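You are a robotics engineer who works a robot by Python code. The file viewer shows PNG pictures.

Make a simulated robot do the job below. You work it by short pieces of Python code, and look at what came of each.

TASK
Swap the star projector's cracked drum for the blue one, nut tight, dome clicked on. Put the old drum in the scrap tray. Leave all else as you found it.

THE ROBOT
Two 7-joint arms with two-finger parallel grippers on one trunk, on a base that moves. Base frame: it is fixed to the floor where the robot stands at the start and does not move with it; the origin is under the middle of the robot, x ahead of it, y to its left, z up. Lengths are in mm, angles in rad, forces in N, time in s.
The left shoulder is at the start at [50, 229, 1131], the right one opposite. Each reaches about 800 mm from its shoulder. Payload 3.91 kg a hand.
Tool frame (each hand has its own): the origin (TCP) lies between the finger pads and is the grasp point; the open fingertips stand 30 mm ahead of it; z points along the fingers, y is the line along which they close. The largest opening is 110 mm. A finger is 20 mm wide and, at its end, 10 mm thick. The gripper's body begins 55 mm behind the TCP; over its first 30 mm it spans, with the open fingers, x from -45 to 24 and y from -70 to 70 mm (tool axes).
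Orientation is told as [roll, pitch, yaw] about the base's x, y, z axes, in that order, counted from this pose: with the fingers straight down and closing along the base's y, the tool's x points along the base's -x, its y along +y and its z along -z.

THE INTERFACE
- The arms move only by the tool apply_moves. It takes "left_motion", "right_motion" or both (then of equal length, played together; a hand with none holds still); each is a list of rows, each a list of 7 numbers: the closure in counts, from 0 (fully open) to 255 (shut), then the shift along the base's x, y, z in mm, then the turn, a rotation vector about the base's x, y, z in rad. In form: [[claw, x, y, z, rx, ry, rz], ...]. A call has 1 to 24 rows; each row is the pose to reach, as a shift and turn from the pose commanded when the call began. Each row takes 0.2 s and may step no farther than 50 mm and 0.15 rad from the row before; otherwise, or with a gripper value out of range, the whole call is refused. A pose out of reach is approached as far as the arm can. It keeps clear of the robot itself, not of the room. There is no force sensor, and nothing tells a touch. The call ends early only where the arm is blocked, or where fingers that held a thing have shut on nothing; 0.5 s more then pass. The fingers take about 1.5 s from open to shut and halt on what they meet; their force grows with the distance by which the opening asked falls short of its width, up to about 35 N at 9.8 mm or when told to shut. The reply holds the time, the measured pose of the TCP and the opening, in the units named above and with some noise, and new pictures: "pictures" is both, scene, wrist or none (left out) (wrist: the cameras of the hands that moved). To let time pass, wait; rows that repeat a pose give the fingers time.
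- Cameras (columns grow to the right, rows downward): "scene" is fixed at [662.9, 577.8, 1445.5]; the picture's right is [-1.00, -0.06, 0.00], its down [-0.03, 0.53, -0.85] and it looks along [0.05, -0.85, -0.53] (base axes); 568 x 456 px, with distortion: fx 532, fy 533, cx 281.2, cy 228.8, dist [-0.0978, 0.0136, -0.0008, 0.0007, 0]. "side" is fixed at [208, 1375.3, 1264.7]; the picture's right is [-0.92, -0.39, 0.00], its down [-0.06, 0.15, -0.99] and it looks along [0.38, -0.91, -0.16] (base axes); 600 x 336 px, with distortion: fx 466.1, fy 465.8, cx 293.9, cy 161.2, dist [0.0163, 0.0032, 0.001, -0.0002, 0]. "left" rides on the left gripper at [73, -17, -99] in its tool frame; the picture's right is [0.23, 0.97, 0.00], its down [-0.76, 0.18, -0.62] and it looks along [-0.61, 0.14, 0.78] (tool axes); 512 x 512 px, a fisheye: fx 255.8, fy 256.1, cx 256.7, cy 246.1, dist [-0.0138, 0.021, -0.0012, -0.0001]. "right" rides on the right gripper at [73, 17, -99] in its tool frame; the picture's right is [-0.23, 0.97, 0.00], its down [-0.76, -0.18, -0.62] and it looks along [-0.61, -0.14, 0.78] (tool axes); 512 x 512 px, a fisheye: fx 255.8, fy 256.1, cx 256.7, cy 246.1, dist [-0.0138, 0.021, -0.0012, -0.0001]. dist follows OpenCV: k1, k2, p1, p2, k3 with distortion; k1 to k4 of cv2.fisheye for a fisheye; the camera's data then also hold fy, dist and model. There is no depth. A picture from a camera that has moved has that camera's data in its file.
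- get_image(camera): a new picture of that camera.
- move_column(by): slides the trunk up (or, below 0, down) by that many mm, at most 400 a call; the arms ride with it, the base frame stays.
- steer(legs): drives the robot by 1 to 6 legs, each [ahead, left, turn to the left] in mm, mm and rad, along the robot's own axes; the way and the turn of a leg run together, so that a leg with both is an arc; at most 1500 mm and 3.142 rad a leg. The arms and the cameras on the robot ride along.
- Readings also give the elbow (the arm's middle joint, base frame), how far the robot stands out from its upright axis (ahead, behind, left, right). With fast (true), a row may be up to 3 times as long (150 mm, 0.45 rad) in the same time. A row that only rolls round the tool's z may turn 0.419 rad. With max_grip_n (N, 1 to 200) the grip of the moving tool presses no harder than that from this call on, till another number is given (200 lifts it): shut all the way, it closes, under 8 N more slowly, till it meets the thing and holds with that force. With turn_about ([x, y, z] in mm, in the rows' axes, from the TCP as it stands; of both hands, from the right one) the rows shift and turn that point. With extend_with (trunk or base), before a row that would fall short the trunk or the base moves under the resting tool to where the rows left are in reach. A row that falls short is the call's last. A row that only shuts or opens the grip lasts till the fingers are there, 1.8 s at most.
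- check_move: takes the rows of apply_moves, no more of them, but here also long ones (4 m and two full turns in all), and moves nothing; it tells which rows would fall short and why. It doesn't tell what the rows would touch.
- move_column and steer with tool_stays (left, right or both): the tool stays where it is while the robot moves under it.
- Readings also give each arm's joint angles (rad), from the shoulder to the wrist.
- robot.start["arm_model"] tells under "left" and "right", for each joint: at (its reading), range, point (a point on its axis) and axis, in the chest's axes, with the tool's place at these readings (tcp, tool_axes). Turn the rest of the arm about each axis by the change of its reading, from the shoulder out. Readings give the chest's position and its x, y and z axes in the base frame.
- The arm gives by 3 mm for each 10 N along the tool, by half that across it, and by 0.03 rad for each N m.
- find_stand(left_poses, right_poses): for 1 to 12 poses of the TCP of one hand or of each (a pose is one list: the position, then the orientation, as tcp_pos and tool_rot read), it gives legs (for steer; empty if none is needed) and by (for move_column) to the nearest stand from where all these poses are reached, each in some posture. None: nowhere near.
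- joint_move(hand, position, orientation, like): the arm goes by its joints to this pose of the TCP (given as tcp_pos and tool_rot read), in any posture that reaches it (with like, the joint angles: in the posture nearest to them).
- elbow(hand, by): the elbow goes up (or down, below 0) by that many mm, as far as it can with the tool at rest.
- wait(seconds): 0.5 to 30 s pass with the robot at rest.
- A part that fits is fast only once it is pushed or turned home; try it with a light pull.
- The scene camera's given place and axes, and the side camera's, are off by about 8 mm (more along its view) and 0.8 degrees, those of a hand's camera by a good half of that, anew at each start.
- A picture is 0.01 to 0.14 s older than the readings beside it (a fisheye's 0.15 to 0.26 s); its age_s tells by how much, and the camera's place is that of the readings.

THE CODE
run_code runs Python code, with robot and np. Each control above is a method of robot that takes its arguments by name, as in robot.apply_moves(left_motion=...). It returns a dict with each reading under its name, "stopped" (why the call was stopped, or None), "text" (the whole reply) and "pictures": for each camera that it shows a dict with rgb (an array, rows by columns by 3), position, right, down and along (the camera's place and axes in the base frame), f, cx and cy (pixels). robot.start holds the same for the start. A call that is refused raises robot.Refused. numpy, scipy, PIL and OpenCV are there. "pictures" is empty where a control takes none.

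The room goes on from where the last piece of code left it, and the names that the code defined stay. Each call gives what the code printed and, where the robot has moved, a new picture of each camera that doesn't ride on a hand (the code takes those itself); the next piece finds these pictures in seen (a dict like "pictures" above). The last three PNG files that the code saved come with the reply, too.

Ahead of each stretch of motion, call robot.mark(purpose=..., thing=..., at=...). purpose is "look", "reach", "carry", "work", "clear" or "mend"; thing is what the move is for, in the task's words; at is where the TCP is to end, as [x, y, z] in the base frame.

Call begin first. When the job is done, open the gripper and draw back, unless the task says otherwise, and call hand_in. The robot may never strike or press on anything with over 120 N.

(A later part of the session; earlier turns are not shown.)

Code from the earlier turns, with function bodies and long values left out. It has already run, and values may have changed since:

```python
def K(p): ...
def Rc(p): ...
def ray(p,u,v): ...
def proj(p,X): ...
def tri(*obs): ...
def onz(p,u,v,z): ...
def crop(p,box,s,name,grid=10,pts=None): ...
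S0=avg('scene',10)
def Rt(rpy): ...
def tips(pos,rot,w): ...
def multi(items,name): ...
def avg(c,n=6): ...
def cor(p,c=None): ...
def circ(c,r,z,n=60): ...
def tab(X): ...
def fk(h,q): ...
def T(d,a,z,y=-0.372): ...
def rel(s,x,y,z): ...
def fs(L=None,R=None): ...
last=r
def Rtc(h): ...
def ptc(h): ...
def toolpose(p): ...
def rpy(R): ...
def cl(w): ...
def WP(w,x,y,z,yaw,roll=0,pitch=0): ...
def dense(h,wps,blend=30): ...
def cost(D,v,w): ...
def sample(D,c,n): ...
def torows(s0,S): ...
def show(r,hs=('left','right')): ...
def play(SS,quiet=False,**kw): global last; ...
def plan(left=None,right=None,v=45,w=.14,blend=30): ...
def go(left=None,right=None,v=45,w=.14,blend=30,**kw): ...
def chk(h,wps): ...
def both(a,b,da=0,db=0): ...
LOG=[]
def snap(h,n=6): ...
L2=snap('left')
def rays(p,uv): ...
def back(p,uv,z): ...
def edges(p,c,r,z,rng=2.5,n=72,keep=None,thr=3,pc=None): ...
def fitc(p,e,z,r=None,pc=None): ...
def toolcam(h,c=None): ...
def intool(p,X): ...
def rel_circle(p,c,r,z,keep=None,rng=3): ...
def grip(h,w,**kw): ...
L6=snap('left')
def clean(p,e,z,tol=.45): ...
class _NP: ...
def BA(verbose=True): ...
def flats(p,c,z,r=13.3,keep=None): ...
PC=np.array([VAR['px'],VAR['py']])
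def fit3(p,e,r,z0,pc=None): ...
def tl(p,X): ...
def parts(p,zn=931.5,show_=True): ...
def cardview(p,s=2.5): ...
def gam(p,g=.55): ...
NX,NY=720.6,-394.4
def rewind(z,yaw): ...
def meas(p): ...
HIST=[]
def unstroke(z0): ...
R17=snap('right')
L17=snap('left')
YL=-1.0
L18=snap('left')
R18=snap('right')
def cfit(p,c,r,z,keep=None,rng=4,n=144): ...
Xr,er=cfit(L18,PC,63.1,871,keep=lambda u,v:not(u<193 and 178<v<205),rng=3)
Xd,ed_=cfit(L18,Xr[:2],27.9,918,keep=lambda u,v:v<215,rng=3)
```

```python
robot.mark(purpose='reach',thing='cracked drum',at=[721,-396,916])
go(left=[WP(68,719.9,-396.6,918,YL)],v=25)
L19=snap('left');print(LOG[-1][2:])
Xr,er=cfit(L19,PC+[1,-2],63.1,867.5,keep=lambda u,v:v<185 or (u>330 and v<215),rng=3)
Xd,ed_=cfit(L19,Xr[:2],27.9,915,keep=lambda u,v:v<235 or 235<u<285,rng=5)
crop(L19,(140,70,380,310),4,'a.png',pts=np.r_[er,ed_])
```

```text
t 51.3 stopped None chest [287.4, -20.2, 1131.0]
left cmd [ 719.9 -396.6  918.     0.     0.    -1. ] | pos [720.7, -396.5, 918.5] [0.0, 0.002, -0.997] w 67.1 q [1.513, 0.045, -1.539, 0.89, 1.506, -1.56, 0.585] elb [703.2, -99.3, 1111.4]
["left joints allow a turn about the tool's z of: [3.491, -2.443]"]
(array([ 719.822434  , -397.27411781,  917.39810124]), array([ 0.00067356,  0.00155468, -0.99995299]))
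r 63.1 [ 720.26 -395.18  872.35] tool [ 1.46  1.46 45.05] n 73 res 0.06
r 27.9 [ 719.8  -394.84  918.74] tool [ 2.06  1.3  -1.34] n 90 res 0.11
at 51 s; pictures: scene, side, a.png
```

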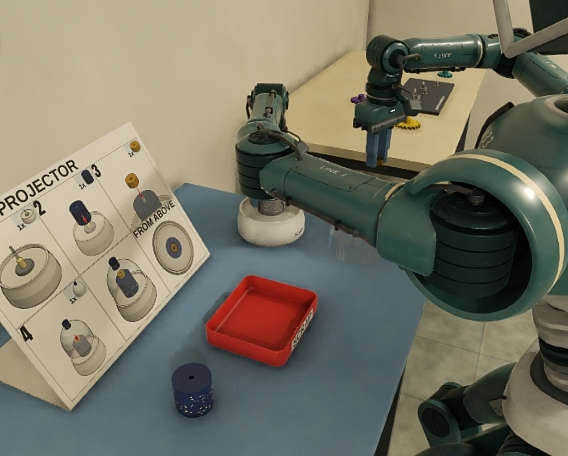

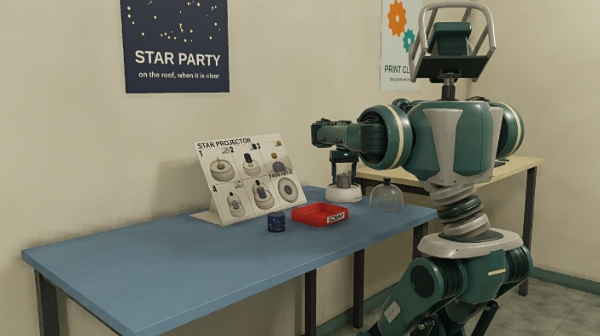

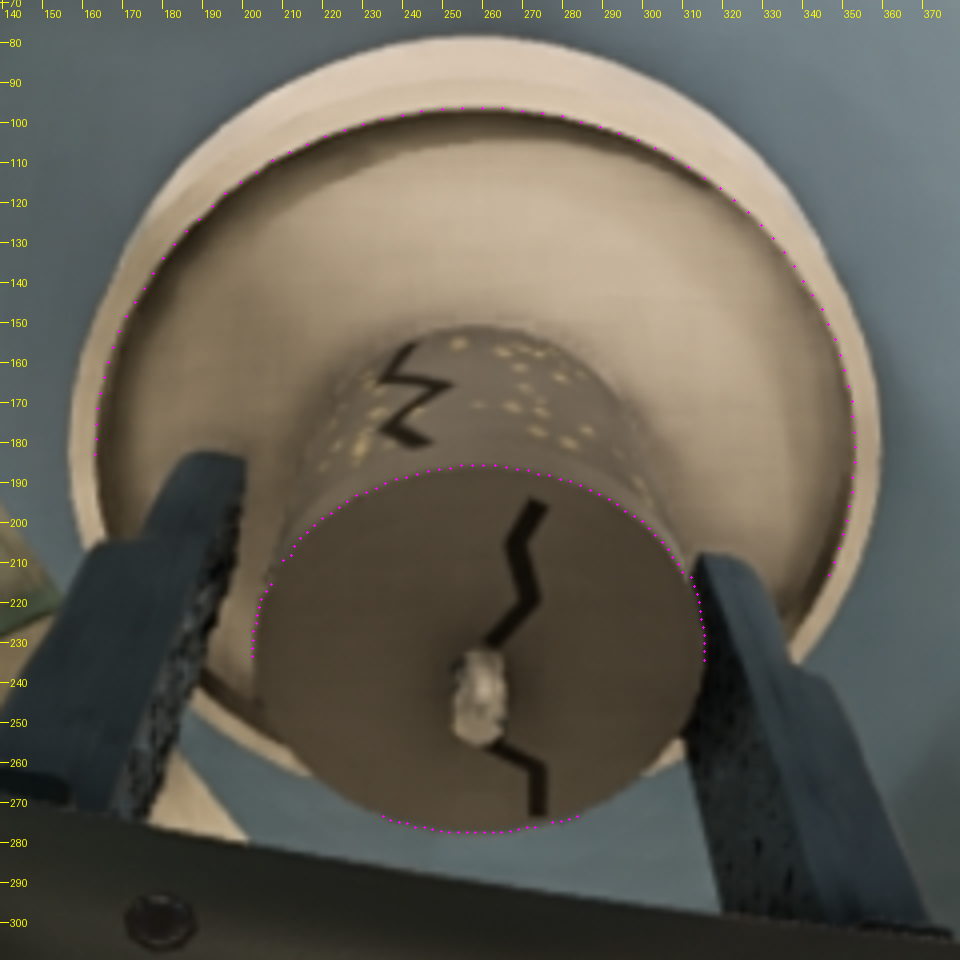

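```python
import time
robot.mark(purpose='reach',thing='cracked drum',at=[720,-395,918])
play({'left':np.array([WP(64,720.3,-394.8,918,YL),WP(0,720.3,-394.8,918,YL)])},max_grip_n=20)
time.sleep(.5)
L20=snap('left',10);R20=snap('right',10);print(LOG[-2][2:],L20['age_s'])
krim=lambda u,v:v<185 or (u>330 and v<215)
kdr=lambda u,v:(v<228) or 235<u<285
Xr20,er=cfit(L20,PC,63.1,872,keep=krim,rng=3)
Xd20,ed_=cfit(L20,Xr20[:2],27.9,918.7,keep=kdr,rng=4)
crop(L20,(140,70,380,310),4,'a.png',pts=np.r_[er,ed_])
```

```text
t 52.5 stopped None chest [287.4, -20.2, 1131.0]
left cmd [ 720.3 -394.8  918.     0.     0.    -1. ] | pos [720.5, -395.4, 918.3] [0.0, 0.0, -0.997] w 55.1 q [1.513, 0.058, -1.536, 0.915, 1.504, -1.562, 0.595] elb [708.3, -93.6, 1112.5]
["left joints allow a turn about the tool's z of: [3.491, -2.443]"]
(array([ 719.81547437, -395.5523536 ,  917.48976451]), array([ 0.00083524,  0.00033527, -0.99967874])) 0.221
r 63.1 [ 720.98 -396.02  871.61] tool [-1.04  0.69 45.88] n 72 res 0.06
r 27.9 [ 720.3  -395.92  918.  ] tool [-0.57  0.21 -0.51] n 80 res 0.06
at 53 s; pictures: scene, side, a.png
```

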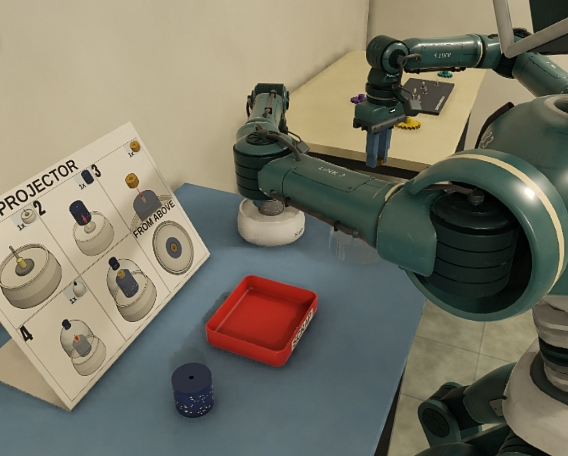

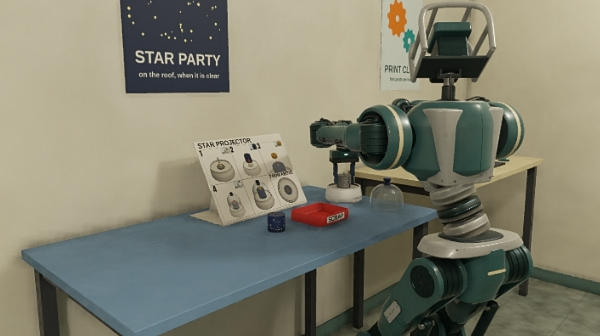

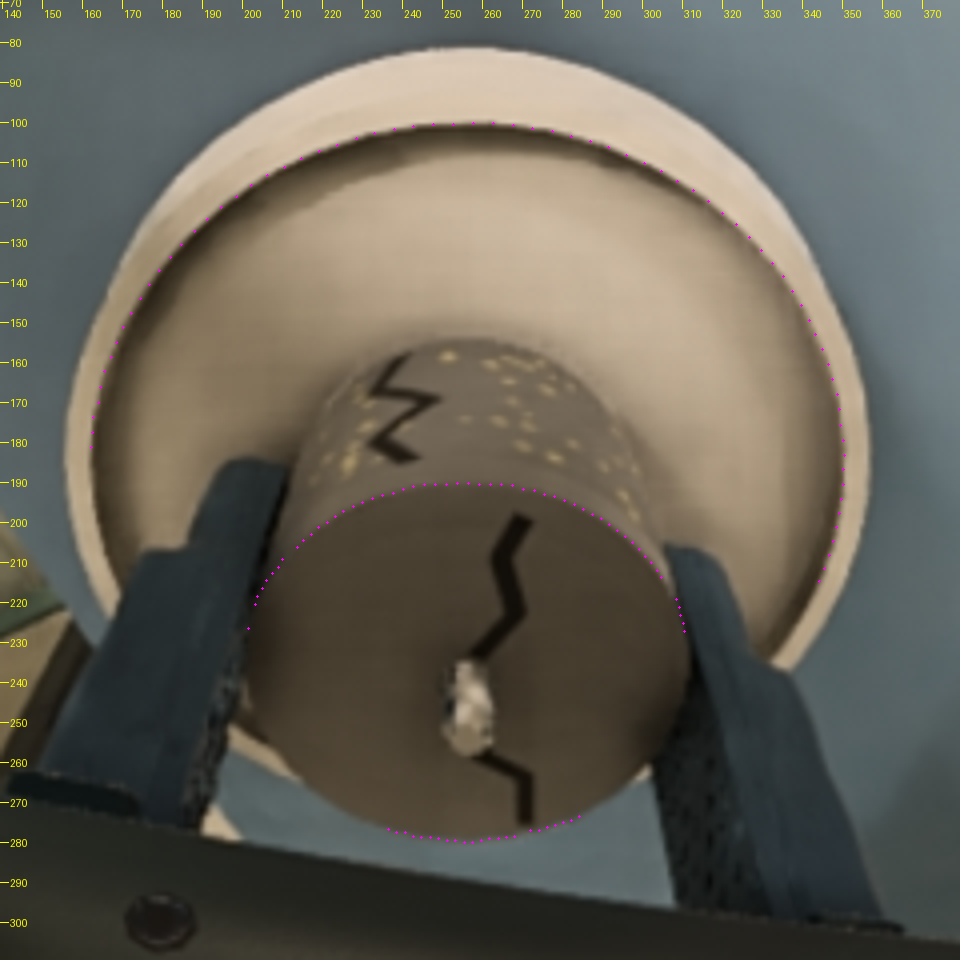

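```python
robot.mark(purpose='carry',thing='cracked drum',at=[720,-395,934])
go(left=[WP(0,720.3,-394.9,934,YL)],v=6)
time.sleep(.4)
L21=snap('left',10);R21=snap('right',10);print(LOG[-2][2:])
Xr21,er=cfit(L21,PC,63.1,872,keep=krim,rng=3)
Xd21,ed_=cfit(L21,Xr21[:2],27.9,934,keep=kdr,rng=4)
crop(L21,(140,70,380,310),4,'a.png',pts=np.r_[er,ed_])
multi([(p,(335,165,475,315),4.5) for p in (R20,R21)],'b.png')
```

```text
t 53.6 stopped None chest [287.4, -20.3, 1131.0]
left cmd [ 720.3 -394.9  934.     0.     0.    -1. ] | pos [721.6, -395.9, 932.0] [0.0, 0.0, -0.997] w 55.1 q [1.534, 0.061, -1.522, 0.918, 1.511, -1.587, 0.595] elb [707.4, -93.0, 1119.3]
["left joints allow a turn about the tool's z of: [3.491, -2.443]"]
(array([ 720.23541557, -395.12430949,  932.67898136]), array([ 0.00096849,  0.00188638, -0.99983428]))
r 63.1 [ 721.   -395.89  873.52] tool [-1.17  0.17 59.16] n 78 res 0.07
r 27.9 [ 720.74 -395.53  933.13] tool [-0.61  0.2  -0.45] n 79 res 0.06
at 54 s; pictures: scene, side, a.png, b.png
```

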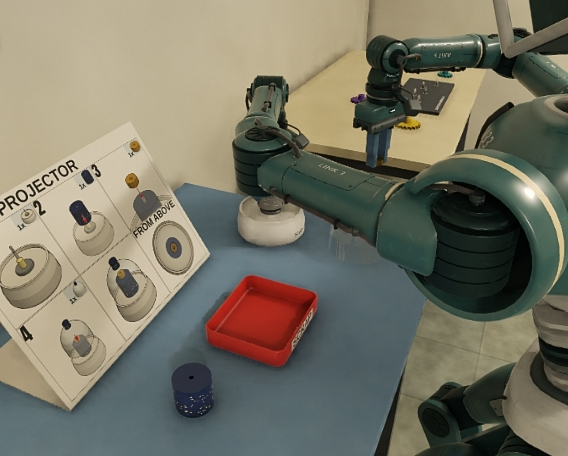

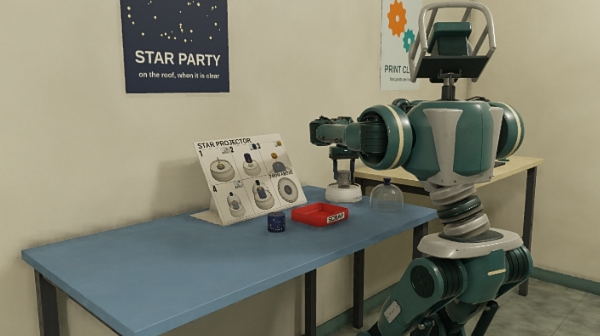

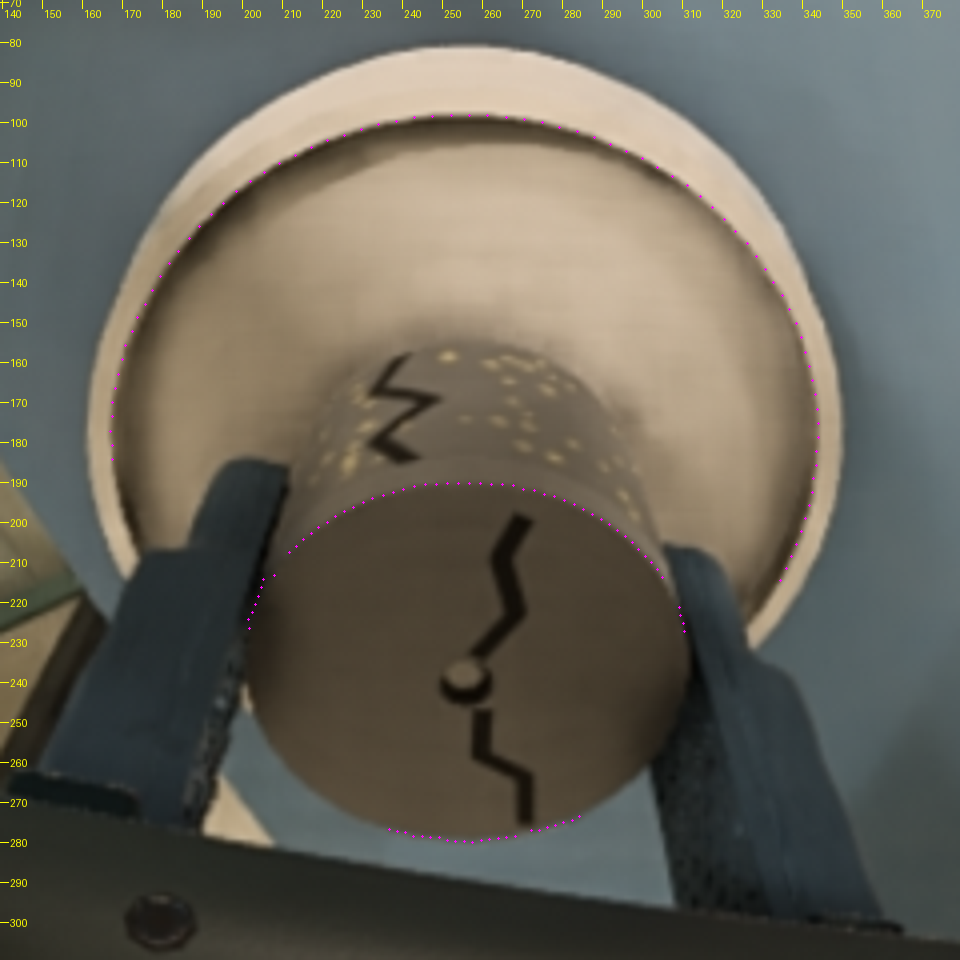

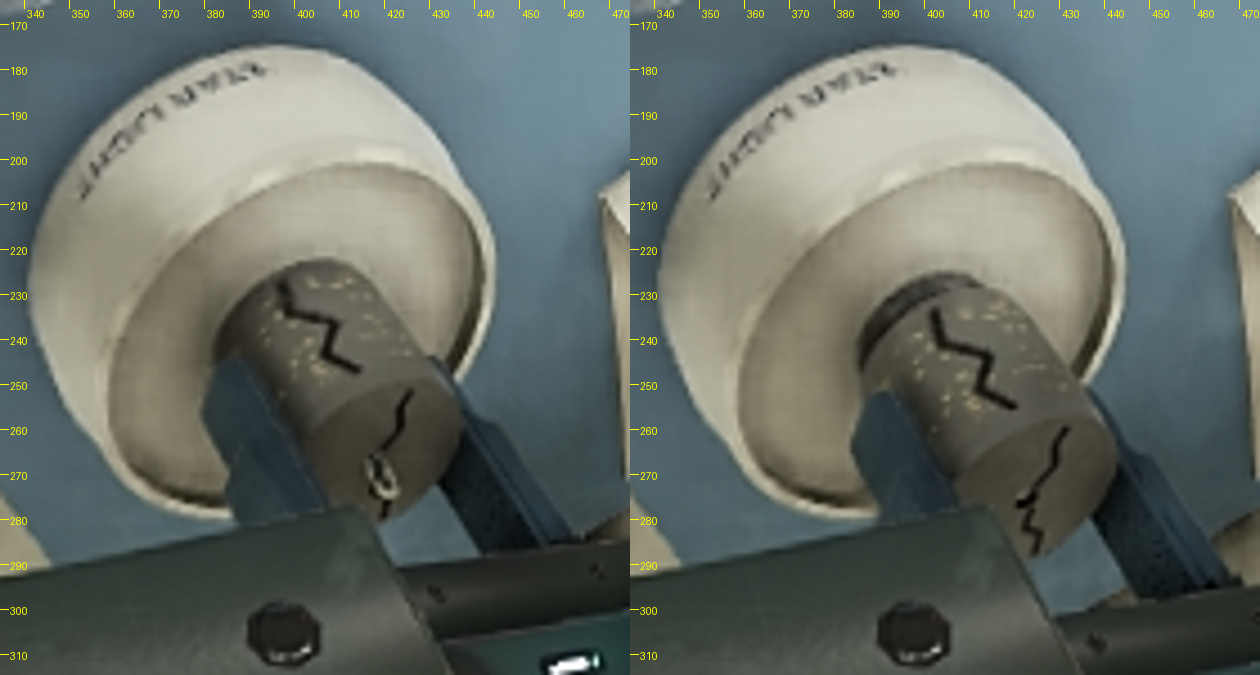

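```python
cs=[onz(cor(S0),*uv,850) for uv in [(248,273),(319,292),(281,353),(203,328)]];TR_=np.mean(cs,0);print(TR_)
robot.mark(purpose='carry',thing='cracked drum',at=[float(TR_[0]),float(TR_[1]),871])
a=plan(left=[WP(0,720.3,-394.9,1008,YL),WP(0,TR_[0],TR_[1]-20,960,-.5),WP(0,TR_[0],TR_[1],878,-.45)],v=36,blend=20)['left']
play({'left':np.r_[a,[WP(0,TR_[0],TR_[1],872,-.45),WP(0,TR_[0],TR_[1],870,-.45)]]})
time.sleep(.3)
L22=snap('left');R22=snap('right',10);S22=avg('scene');print(LOG[-2][2:])
crop(L22,(0,0,512,512),2,'a.png',grid=50)
crop(R22,(335,165,455,295),8,'b.png')
crop(S22,(160,225,360,425),4,'c.png')
```

```text
[713.425 -89.625 850.   ]
t 57.0 stopped None chest [287.1, -20.1, 1131.4]
left cmd [713.425 -89.625 870.      0.      0.     -0.45 ] | pos [713.4, -90.6, 872.1] [0.002, 0.004, -0.446] w 55.1 q [1.342, 1.077, -1.555, 2.173, 1.379, -1.482, 1.395] elb [775.5, 201.7, 1095.1]
["left joints allow a turn about the tool's z of: [4.363, -1.571]"]
(array([712.76903622, -88.51903869, 872.56577417]), array([ 0.00255674,  0.0038183 , -0.44542873]))
at 57 s; pictures: scene, side, a.png, b.png, c.png
```

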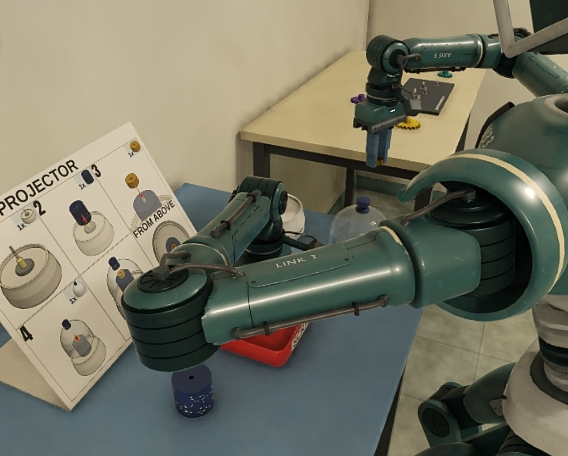

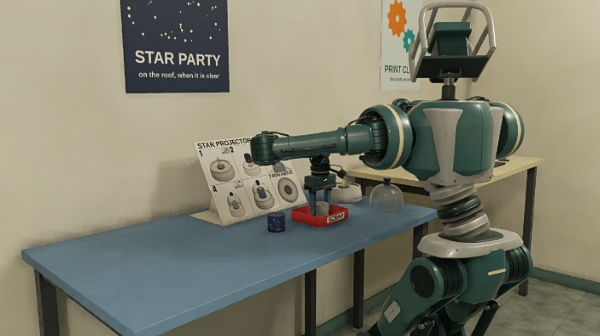

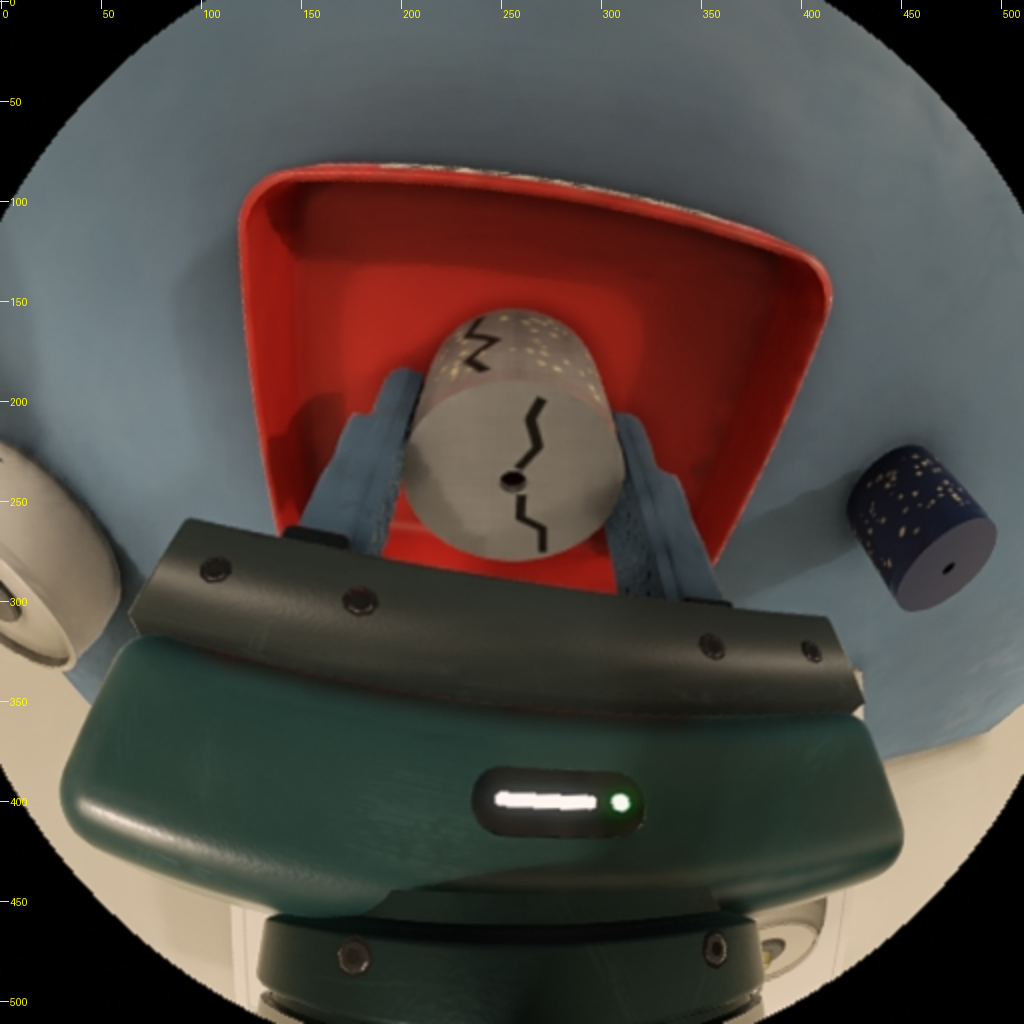

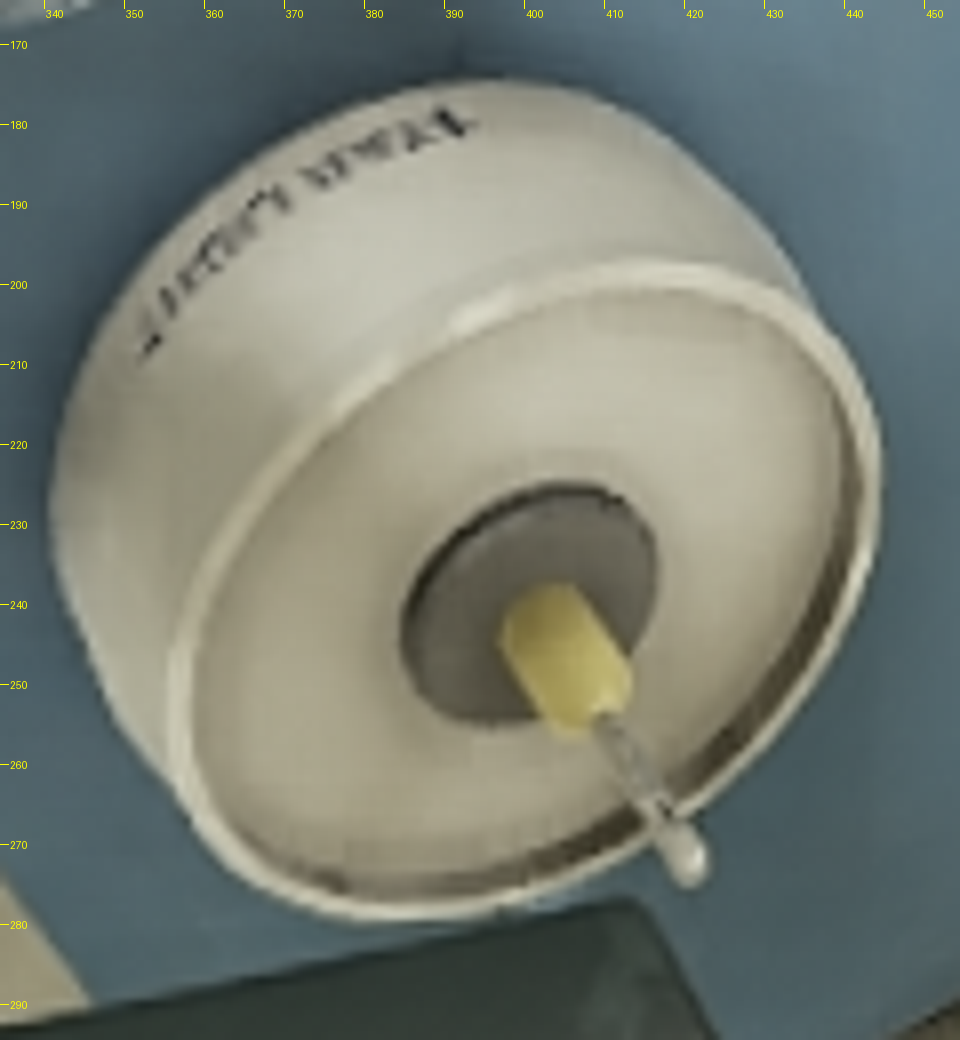

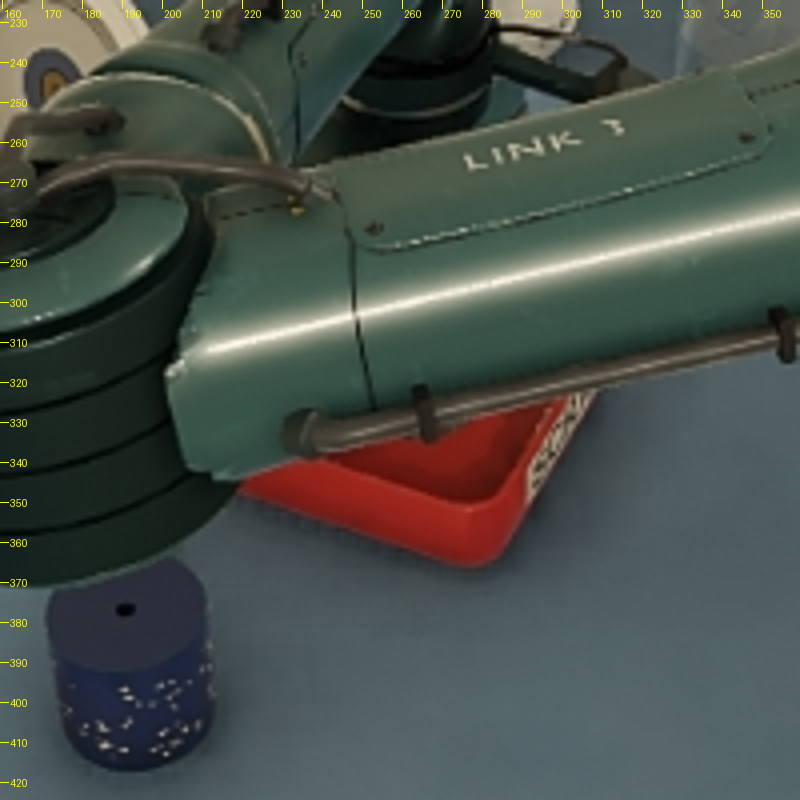

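```python
B,res_=tri((cor(L22),473.7,283.5),(cor(L2),419,240.2),(cor(S0),190.8,376.8));print(B,res_)
assert np.linalg.norm(B-[801.7,80.3,869])<5
robot.mark(purpose='clear',thing='cracked drum',at=[float(TR_[0]),float(TR_[1]),925])
grip('left',78,quiet=True)
robot.mark(purpose='reach',thing='blue drum',at=[float(v) for v in B])
go(left=[WP(78,TR_[0],TR_[1],935,-.45),WP(78,B[0],B[1],935,-.45),WP(76,B[0],B[1],B[2]-.5,-.45)],v=32,blend=22)
time.sleep(.4)
L23=snap('left',10);print(LOG[-1][2:])
Xd23,ed_=cfit(L23,B[:2],27.9,B[2],keep=lambda u,v:v>215 and u<305 or 215<v<235,rng=7)
crop(L23,(0,0,512,512),2,'a.png',grid=50,pts=ed_)
```

```text
[800.9  80.8 869.1] [1.1, 0.8, 1.1]
t 60.6 stopped None chest [287.3, -20.2, 1131.3]
left cmd [800.9   80.8  868.6    0.     0.    -0.45] | pos [799.3, 79.0, 868.3] [0.002, 0.004, -0.448] w 78.0 q [1.253, 1.646, -1.522, 2.126, 1.449, -1.335, 0.785] elb [684.4, 346.2, 1136.4]
["left joints allow a turn about the tool's z of: [3.665, -2.094]"]
(array([801.19086472,  78.7660788 , 868.54259727]), array([ 0.00180998,  0.00396043, -0.44754498]))
r 27.9 [802.98  78.29 869.37] tool [-1.81  0.34 -0.84] n 87 res 0.07
at 61 s; pictures: scene, side, a.png
```

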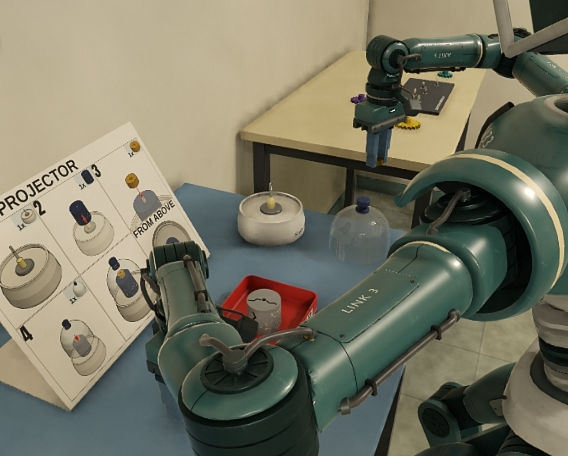

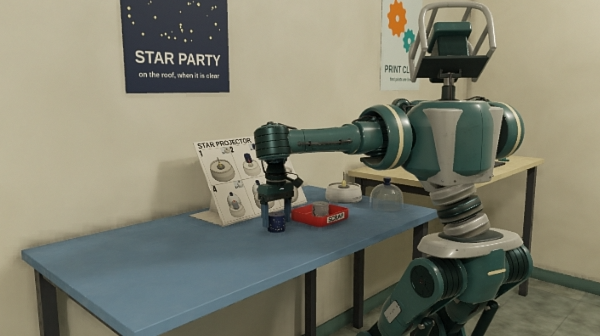

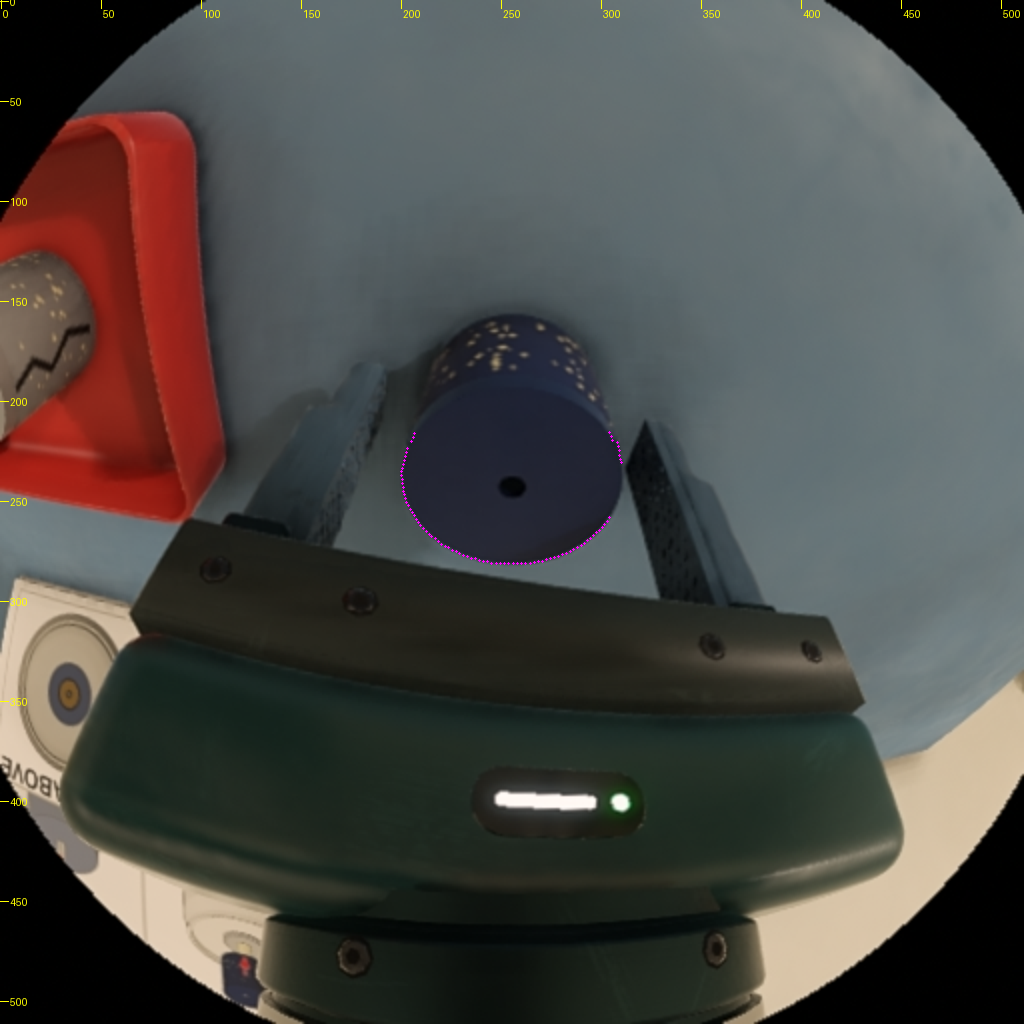

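```python
grip('left',0)
robot.mark(purpose='carry',thing='blue drum',at=[720,-394,938])
DX,DY=719.7,-393.9
go(left=[WP(0,B[0],B[1],960,-.45),WP(0,DX,DY,1012,YL),WP(0,DX,DY,938,YL)],v=38,blend=20)
time.sleep(.5)
L24=snap('left',10);R24=snap('right',10);print(LOG[-2][2:])
def lfit(p):
    z=p['meas'][0][2]
    Xr,er=cfit(p,[721,-395.8],63.1,872.5,keep=krim,rng=3)
    Xd,e=cfit(p,p['meas'][0][:2]+[1,-1.4],27.9,z+.8,keep=lambda u,v:(v<215) or 228<u<288,rng=3)
    return tl(p,Xr),tl(p,Xd),np.r_[er,e]
a,b,e=lfit(L24);lfit(L21);lfit(L20)
crop(L24,(140,70,380,310),4,'a.png',pts=e)
multi([(p,(335,165,475,315),4.5) for p in (R21,R24)],'b.png')
multi([(gam(p),(240,225,272,257),12) for p in (L21,L22,L24)],'c.png')
```

```text
t 62.3 stopped None chest [287.4, -20.2, 1131.3]
left cmd [800.9   80.8  868.6    0.     0.    -0.45] | pos [800.4, 78.8, 869.7] [0.002, 0.004, -0.448] w 54.7 q [1.253, 1.646, -1.518, 2.126, 1.45, -1.337, 0.785] elb [688.4, 346.7, 1132.6]
["left joints allow a turn about the tool's z of: [3.665, -2.094]"]
t 66.3 stopped None chest [287.4, -20.4, 1134.8]
left cmd [ 719.7 -393.9  938.     0.     0.    -1. ] | pos [719.8, -394.9, 935.5] [0.001, 0.003, -1.003] w 54.6 q [1.506, 0.058, -1.47, 0.92, 1.463, -1.611, 0.593] elb [709.3, -93.8, 1117.0]
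["left joints allow a turn about the tool's z of: [3.491, -2.443]"]
(array([ 718.69181053, -394.74516621,  934.00440472]), array([-0.00031785,  0.00398609, -1.00221686]))
r 63.1 [ 721.36 -395.37  867.04] tool [-2.23  1.93 66.96] n 79 res 0.06
r 27.9 [ 720.14 -396.4   933.13] tool [-2.18  0.32  0.87] n 74 res 0.08
r 63.1 [ 720.99 -395.89  873.53] tool [-1.17  0.17 59.15] n 78 res 0.07
r 27.9 [ 720.8  -395.54  933.08] tool [-0.65  0.25 -0.4 ] n 75 res 0.06
r 63.1 [ 720.98 -396.03  871.64] tool [-1.04  0.68 45.85] n 72 res 0.06
r 27.9 [ 720.31 -395.95  917.99] tool [-0.6  0.2 -0.5] n 75 res 0.07
at 66 s; pictures: scene, side, a.png, b.png, c.png
```

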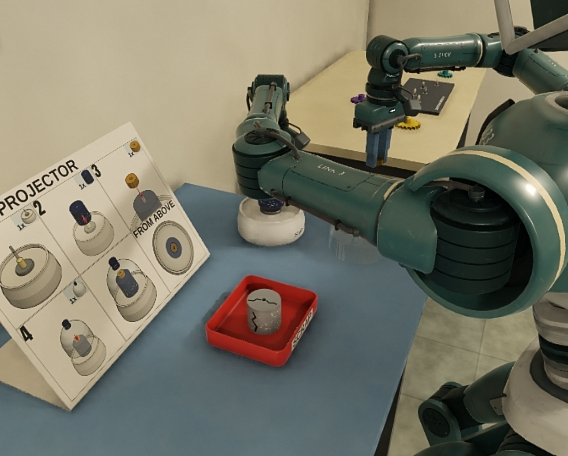

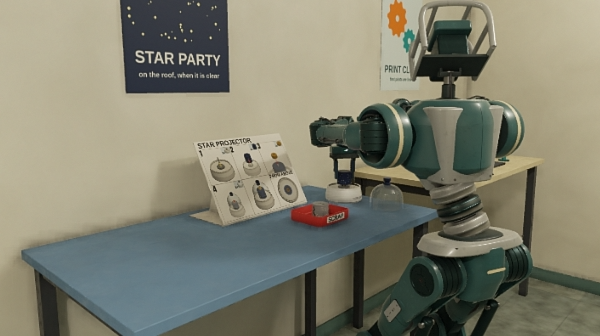

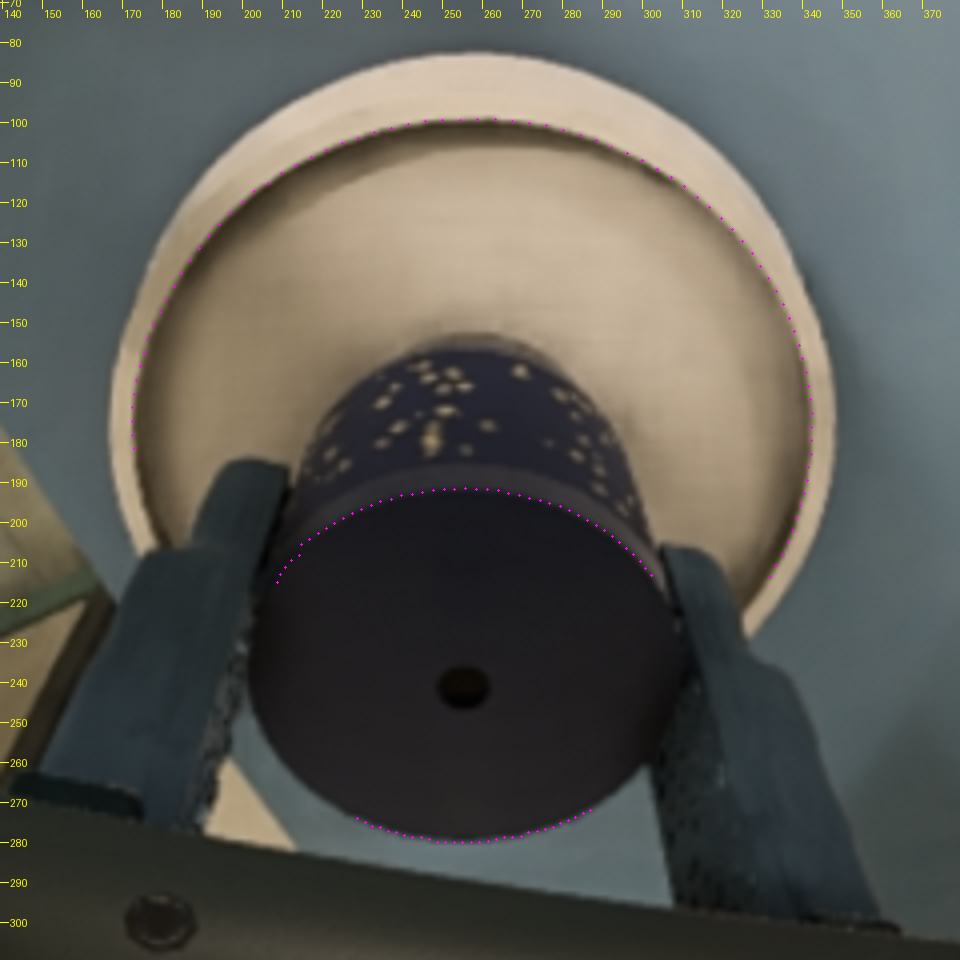

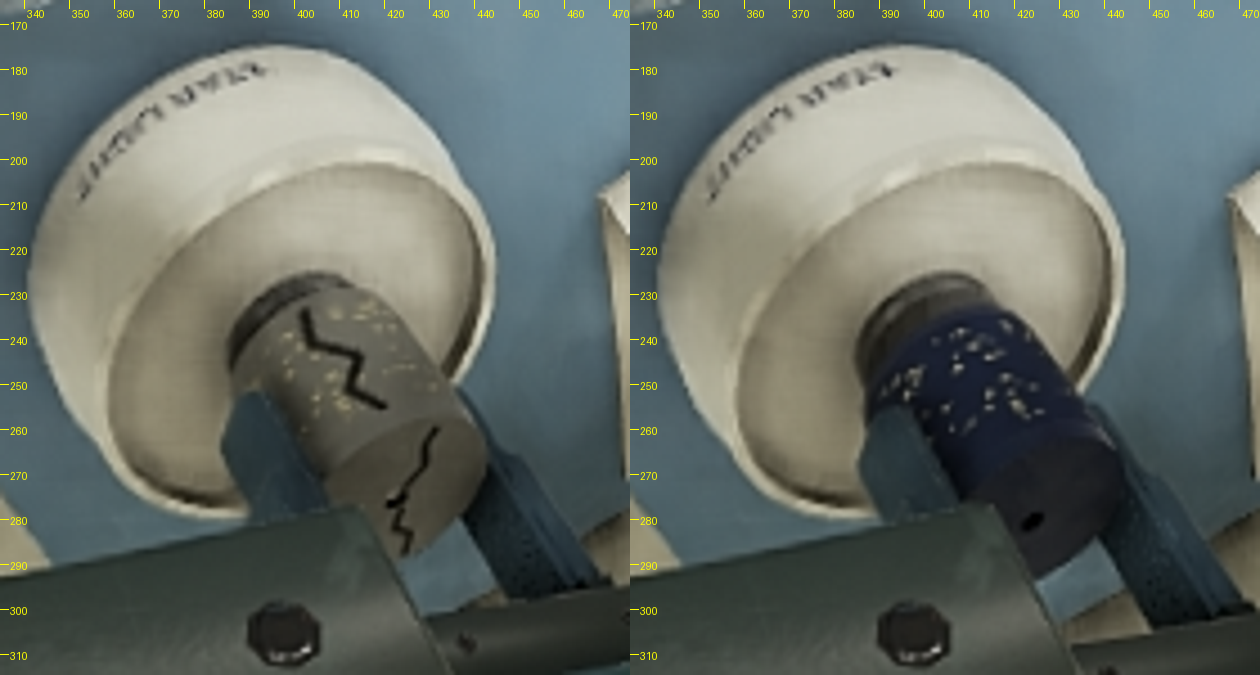

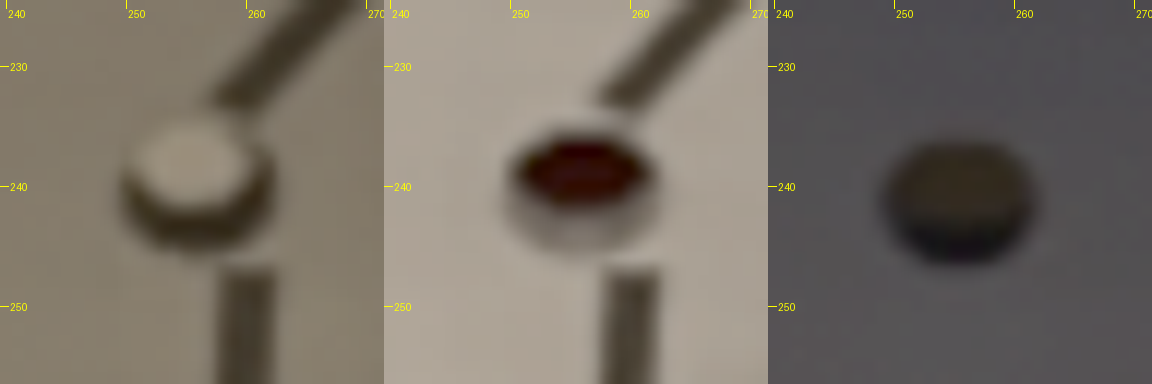

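```python
r=robot.wait(seconds=.5);show(r)
L25=snap('left',10);R25=snap('right',10);print(LOG[-2][2:])
a,b,e=lfit(L25)
multi([(gam(p),(240,225,272,257),12) for p in (L21,L24,L25)],'c.png')
multi([(p,(335,165,475,315),4.5) for p in (R24,R25)],'b.png')
```

```text
t 66.8 stopped None chest [287.4, -20.4, 1134.7]
left cmd [ 719.7 -393.9  938.     0.     0.    -1. ] | pos [719.6, -394.9, 935.9] [0.001, 0.003, -1.003] w 54.6 q [1.506, 0.058, -1.47, 0.922, 1.463, -1.611, 0.593] elb [706.5, -96.8, 1117.8]
right cmd [ 505.  -410.  1005.     0.     0.    -0.8] | pos [504.6, -410.6, 1004.2] [0.002, 0.001, -0.798] w 23.2 q [1.756, 0.7, -1.602, 1.897, -1.407, 1.609, -1.887] elb [229.2, -525.5, 1179.9]
(array([ 718.48794454, -394.76175203,  934.41102099]), array([-0.0003526 ,  0.00388684, -1.00233732]))
r 63.1 [ 721.03 -395.14  871.38] tool [-1.93  1.96 63.02] n 78 res 0.08
r 27.9 [ 719.79 -396.43  933.62] tool [-2.11  0.2   0.78] n 74 res 0.06
at 67 s; pictures: scene, side, c.png, b.png
```

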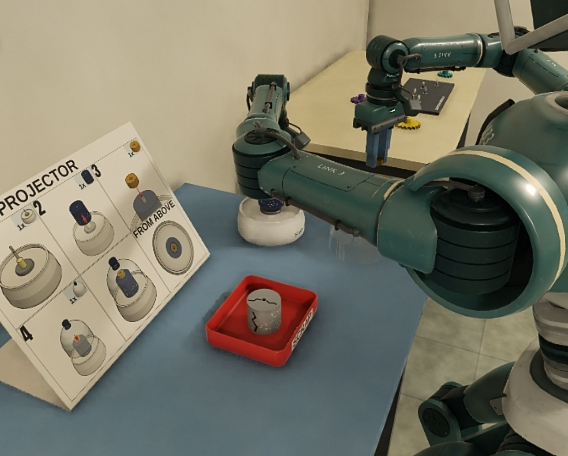

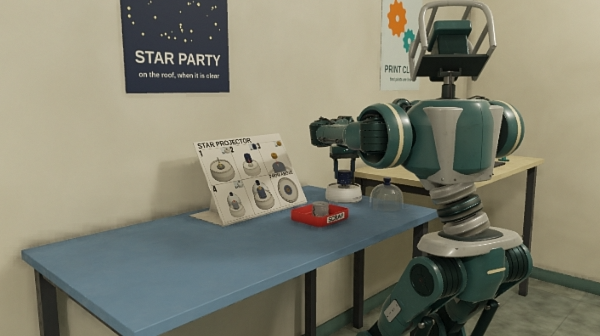

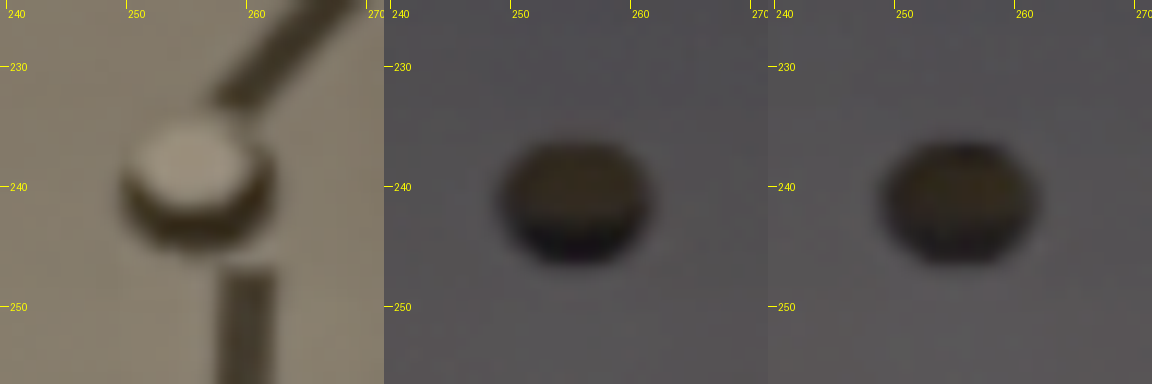

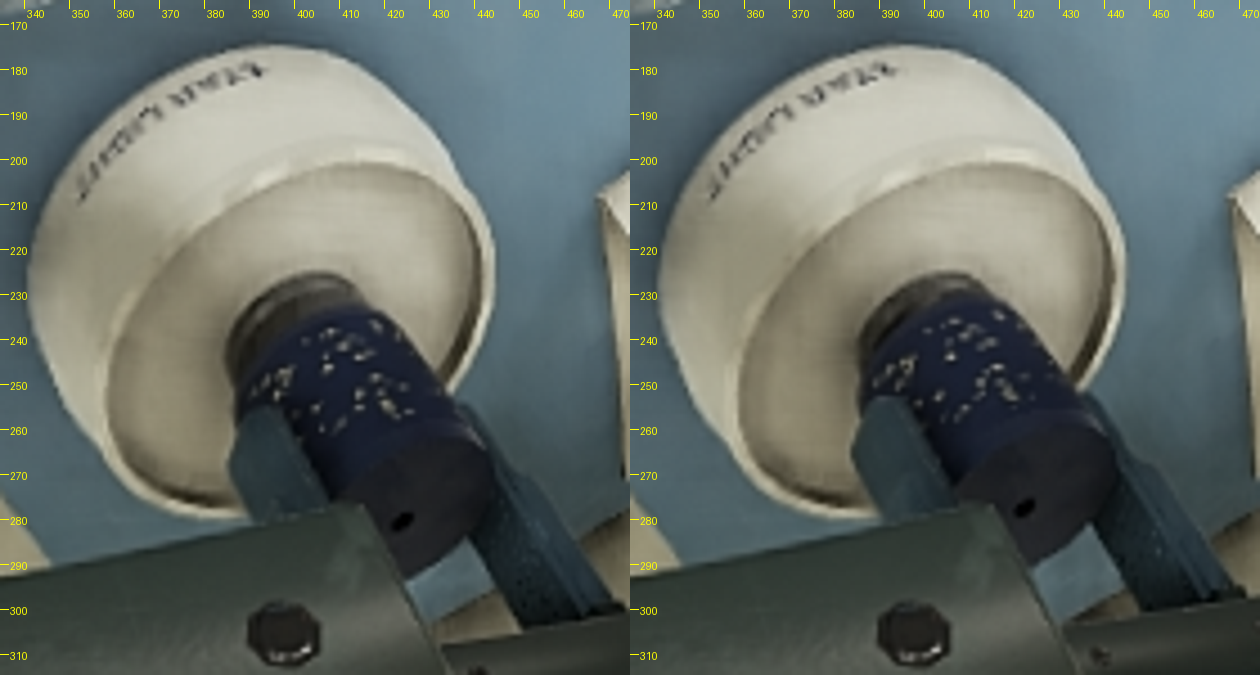

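```python
robot.mark(purpose='carry',thing='blue drum',at=[720,-393,918])
DX+=0.7;DY+=1.2
go(left=[WP(0,DX,DY,938,YL)])
L26=snap('left',10);print(LOG[-1][2:])
a,b,e=lfit(L26);print('post-hole in tool',a[:2]-b[:2]-[-.5,.25],a[2]-b[2])
multi([(gam(p),(240,225,272,257),12) for p in (L21,L25,L26)],'c.png')
```

```text
t 67.3 stopped None chest [287.5, -20.3, 1134.7]
left cmd [ 720.4 -392.7  938.     0.     0.    -1. ] | pos [720.0, -392.0, 936.3] [0.001, 0.001, -1.003] w 54.6 q [1.506, 0.066, -1.47, 0.934, 1.463, -1.613, 0.599] elb [710.3, -90.2, 1116.2]
["left joints allow a turn about the tool's z of: [3.491, -2.443]"]
(array([ 719.98928739, -391.86782077,  935.57529696]), array([ 0.00101768,  0.00194853, -1.00265421]))
r 63.1 [ 722.57 -392.94  871.51] tool [-2.41  1.53 64.06] n 61 res 0.07
r 27.9 [ 721.26 -393.47  934.92] tool [-2.03  0.21  0.65] n 74 res 0.06
post-hole in tool [0.12 1.07] 63.410000000000004
at 67 s; pictures: scene, side, c.png
```

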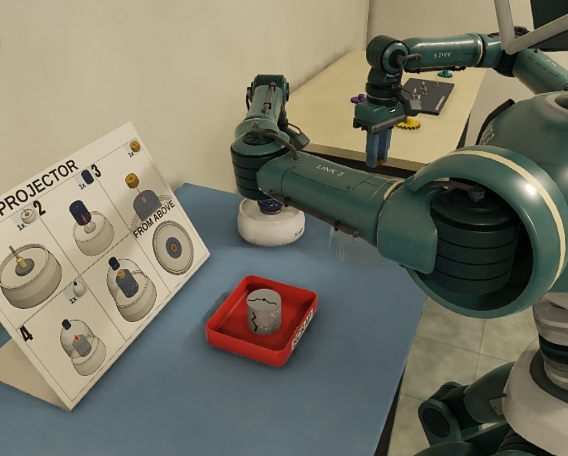

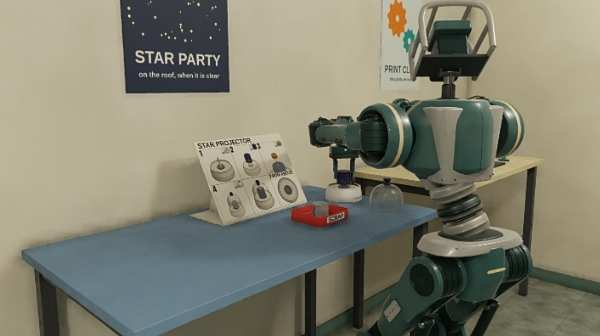

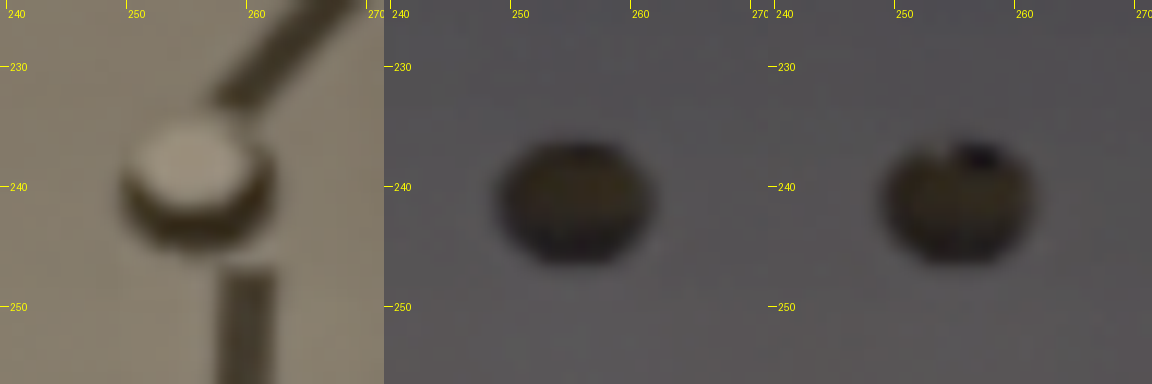

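```python
def settle():
    global last
    last=robot.wait(seconds=.5)
def lcheck():
    settle();p=snap('left',10);print(last['left_tcp_pos'],LOG[-1][2:])
    z=p['meas'][0][2]
    Xr,er=cfit(p,[721.3,-395],63.1,872,keep=krim,rng=4)
    Xd,e=cfit(p,p['meas'][0][:2]+[1.2,-1.6],27.9,z-.7,keep=lambda u,v:(v<215) or 228<u<288,rng=3)
    a,b=tl(p,Xr),tl(p,Xd);d=a[:2]-b[:2]-[-.5,.25];print('post-hole tool',d,'base',(p['meas'][1][:2,:2]@d).round(2),'gap',a[2]-b[2]);return p
L27=lcheck()
multi([(gam(p,.4),(240,225,272,257),12) for p in (L21,L26,L27)],'c.png')
```

```text
[719.8, -392.2, 936.1] (array([ 719.8298424 , -392.00911153,  935.41231696]), array([ 0.00092292,  0.00279179, -1.00277985]))
r 63.1 [ 721.41 -394.56  872.49] tool [-3.18 -0.1  62.92] n 78 res 0.06
r 27.9 [ 721.1  -393.64  934.71] tool [-2.06  0.19  0.69] n 74 res 0.06
post-hole tool [-0.62 -0.54] base [-0.12 -0.81] gap 62.230000000000004
at 68 s; pictures: scene, side, c.png
```

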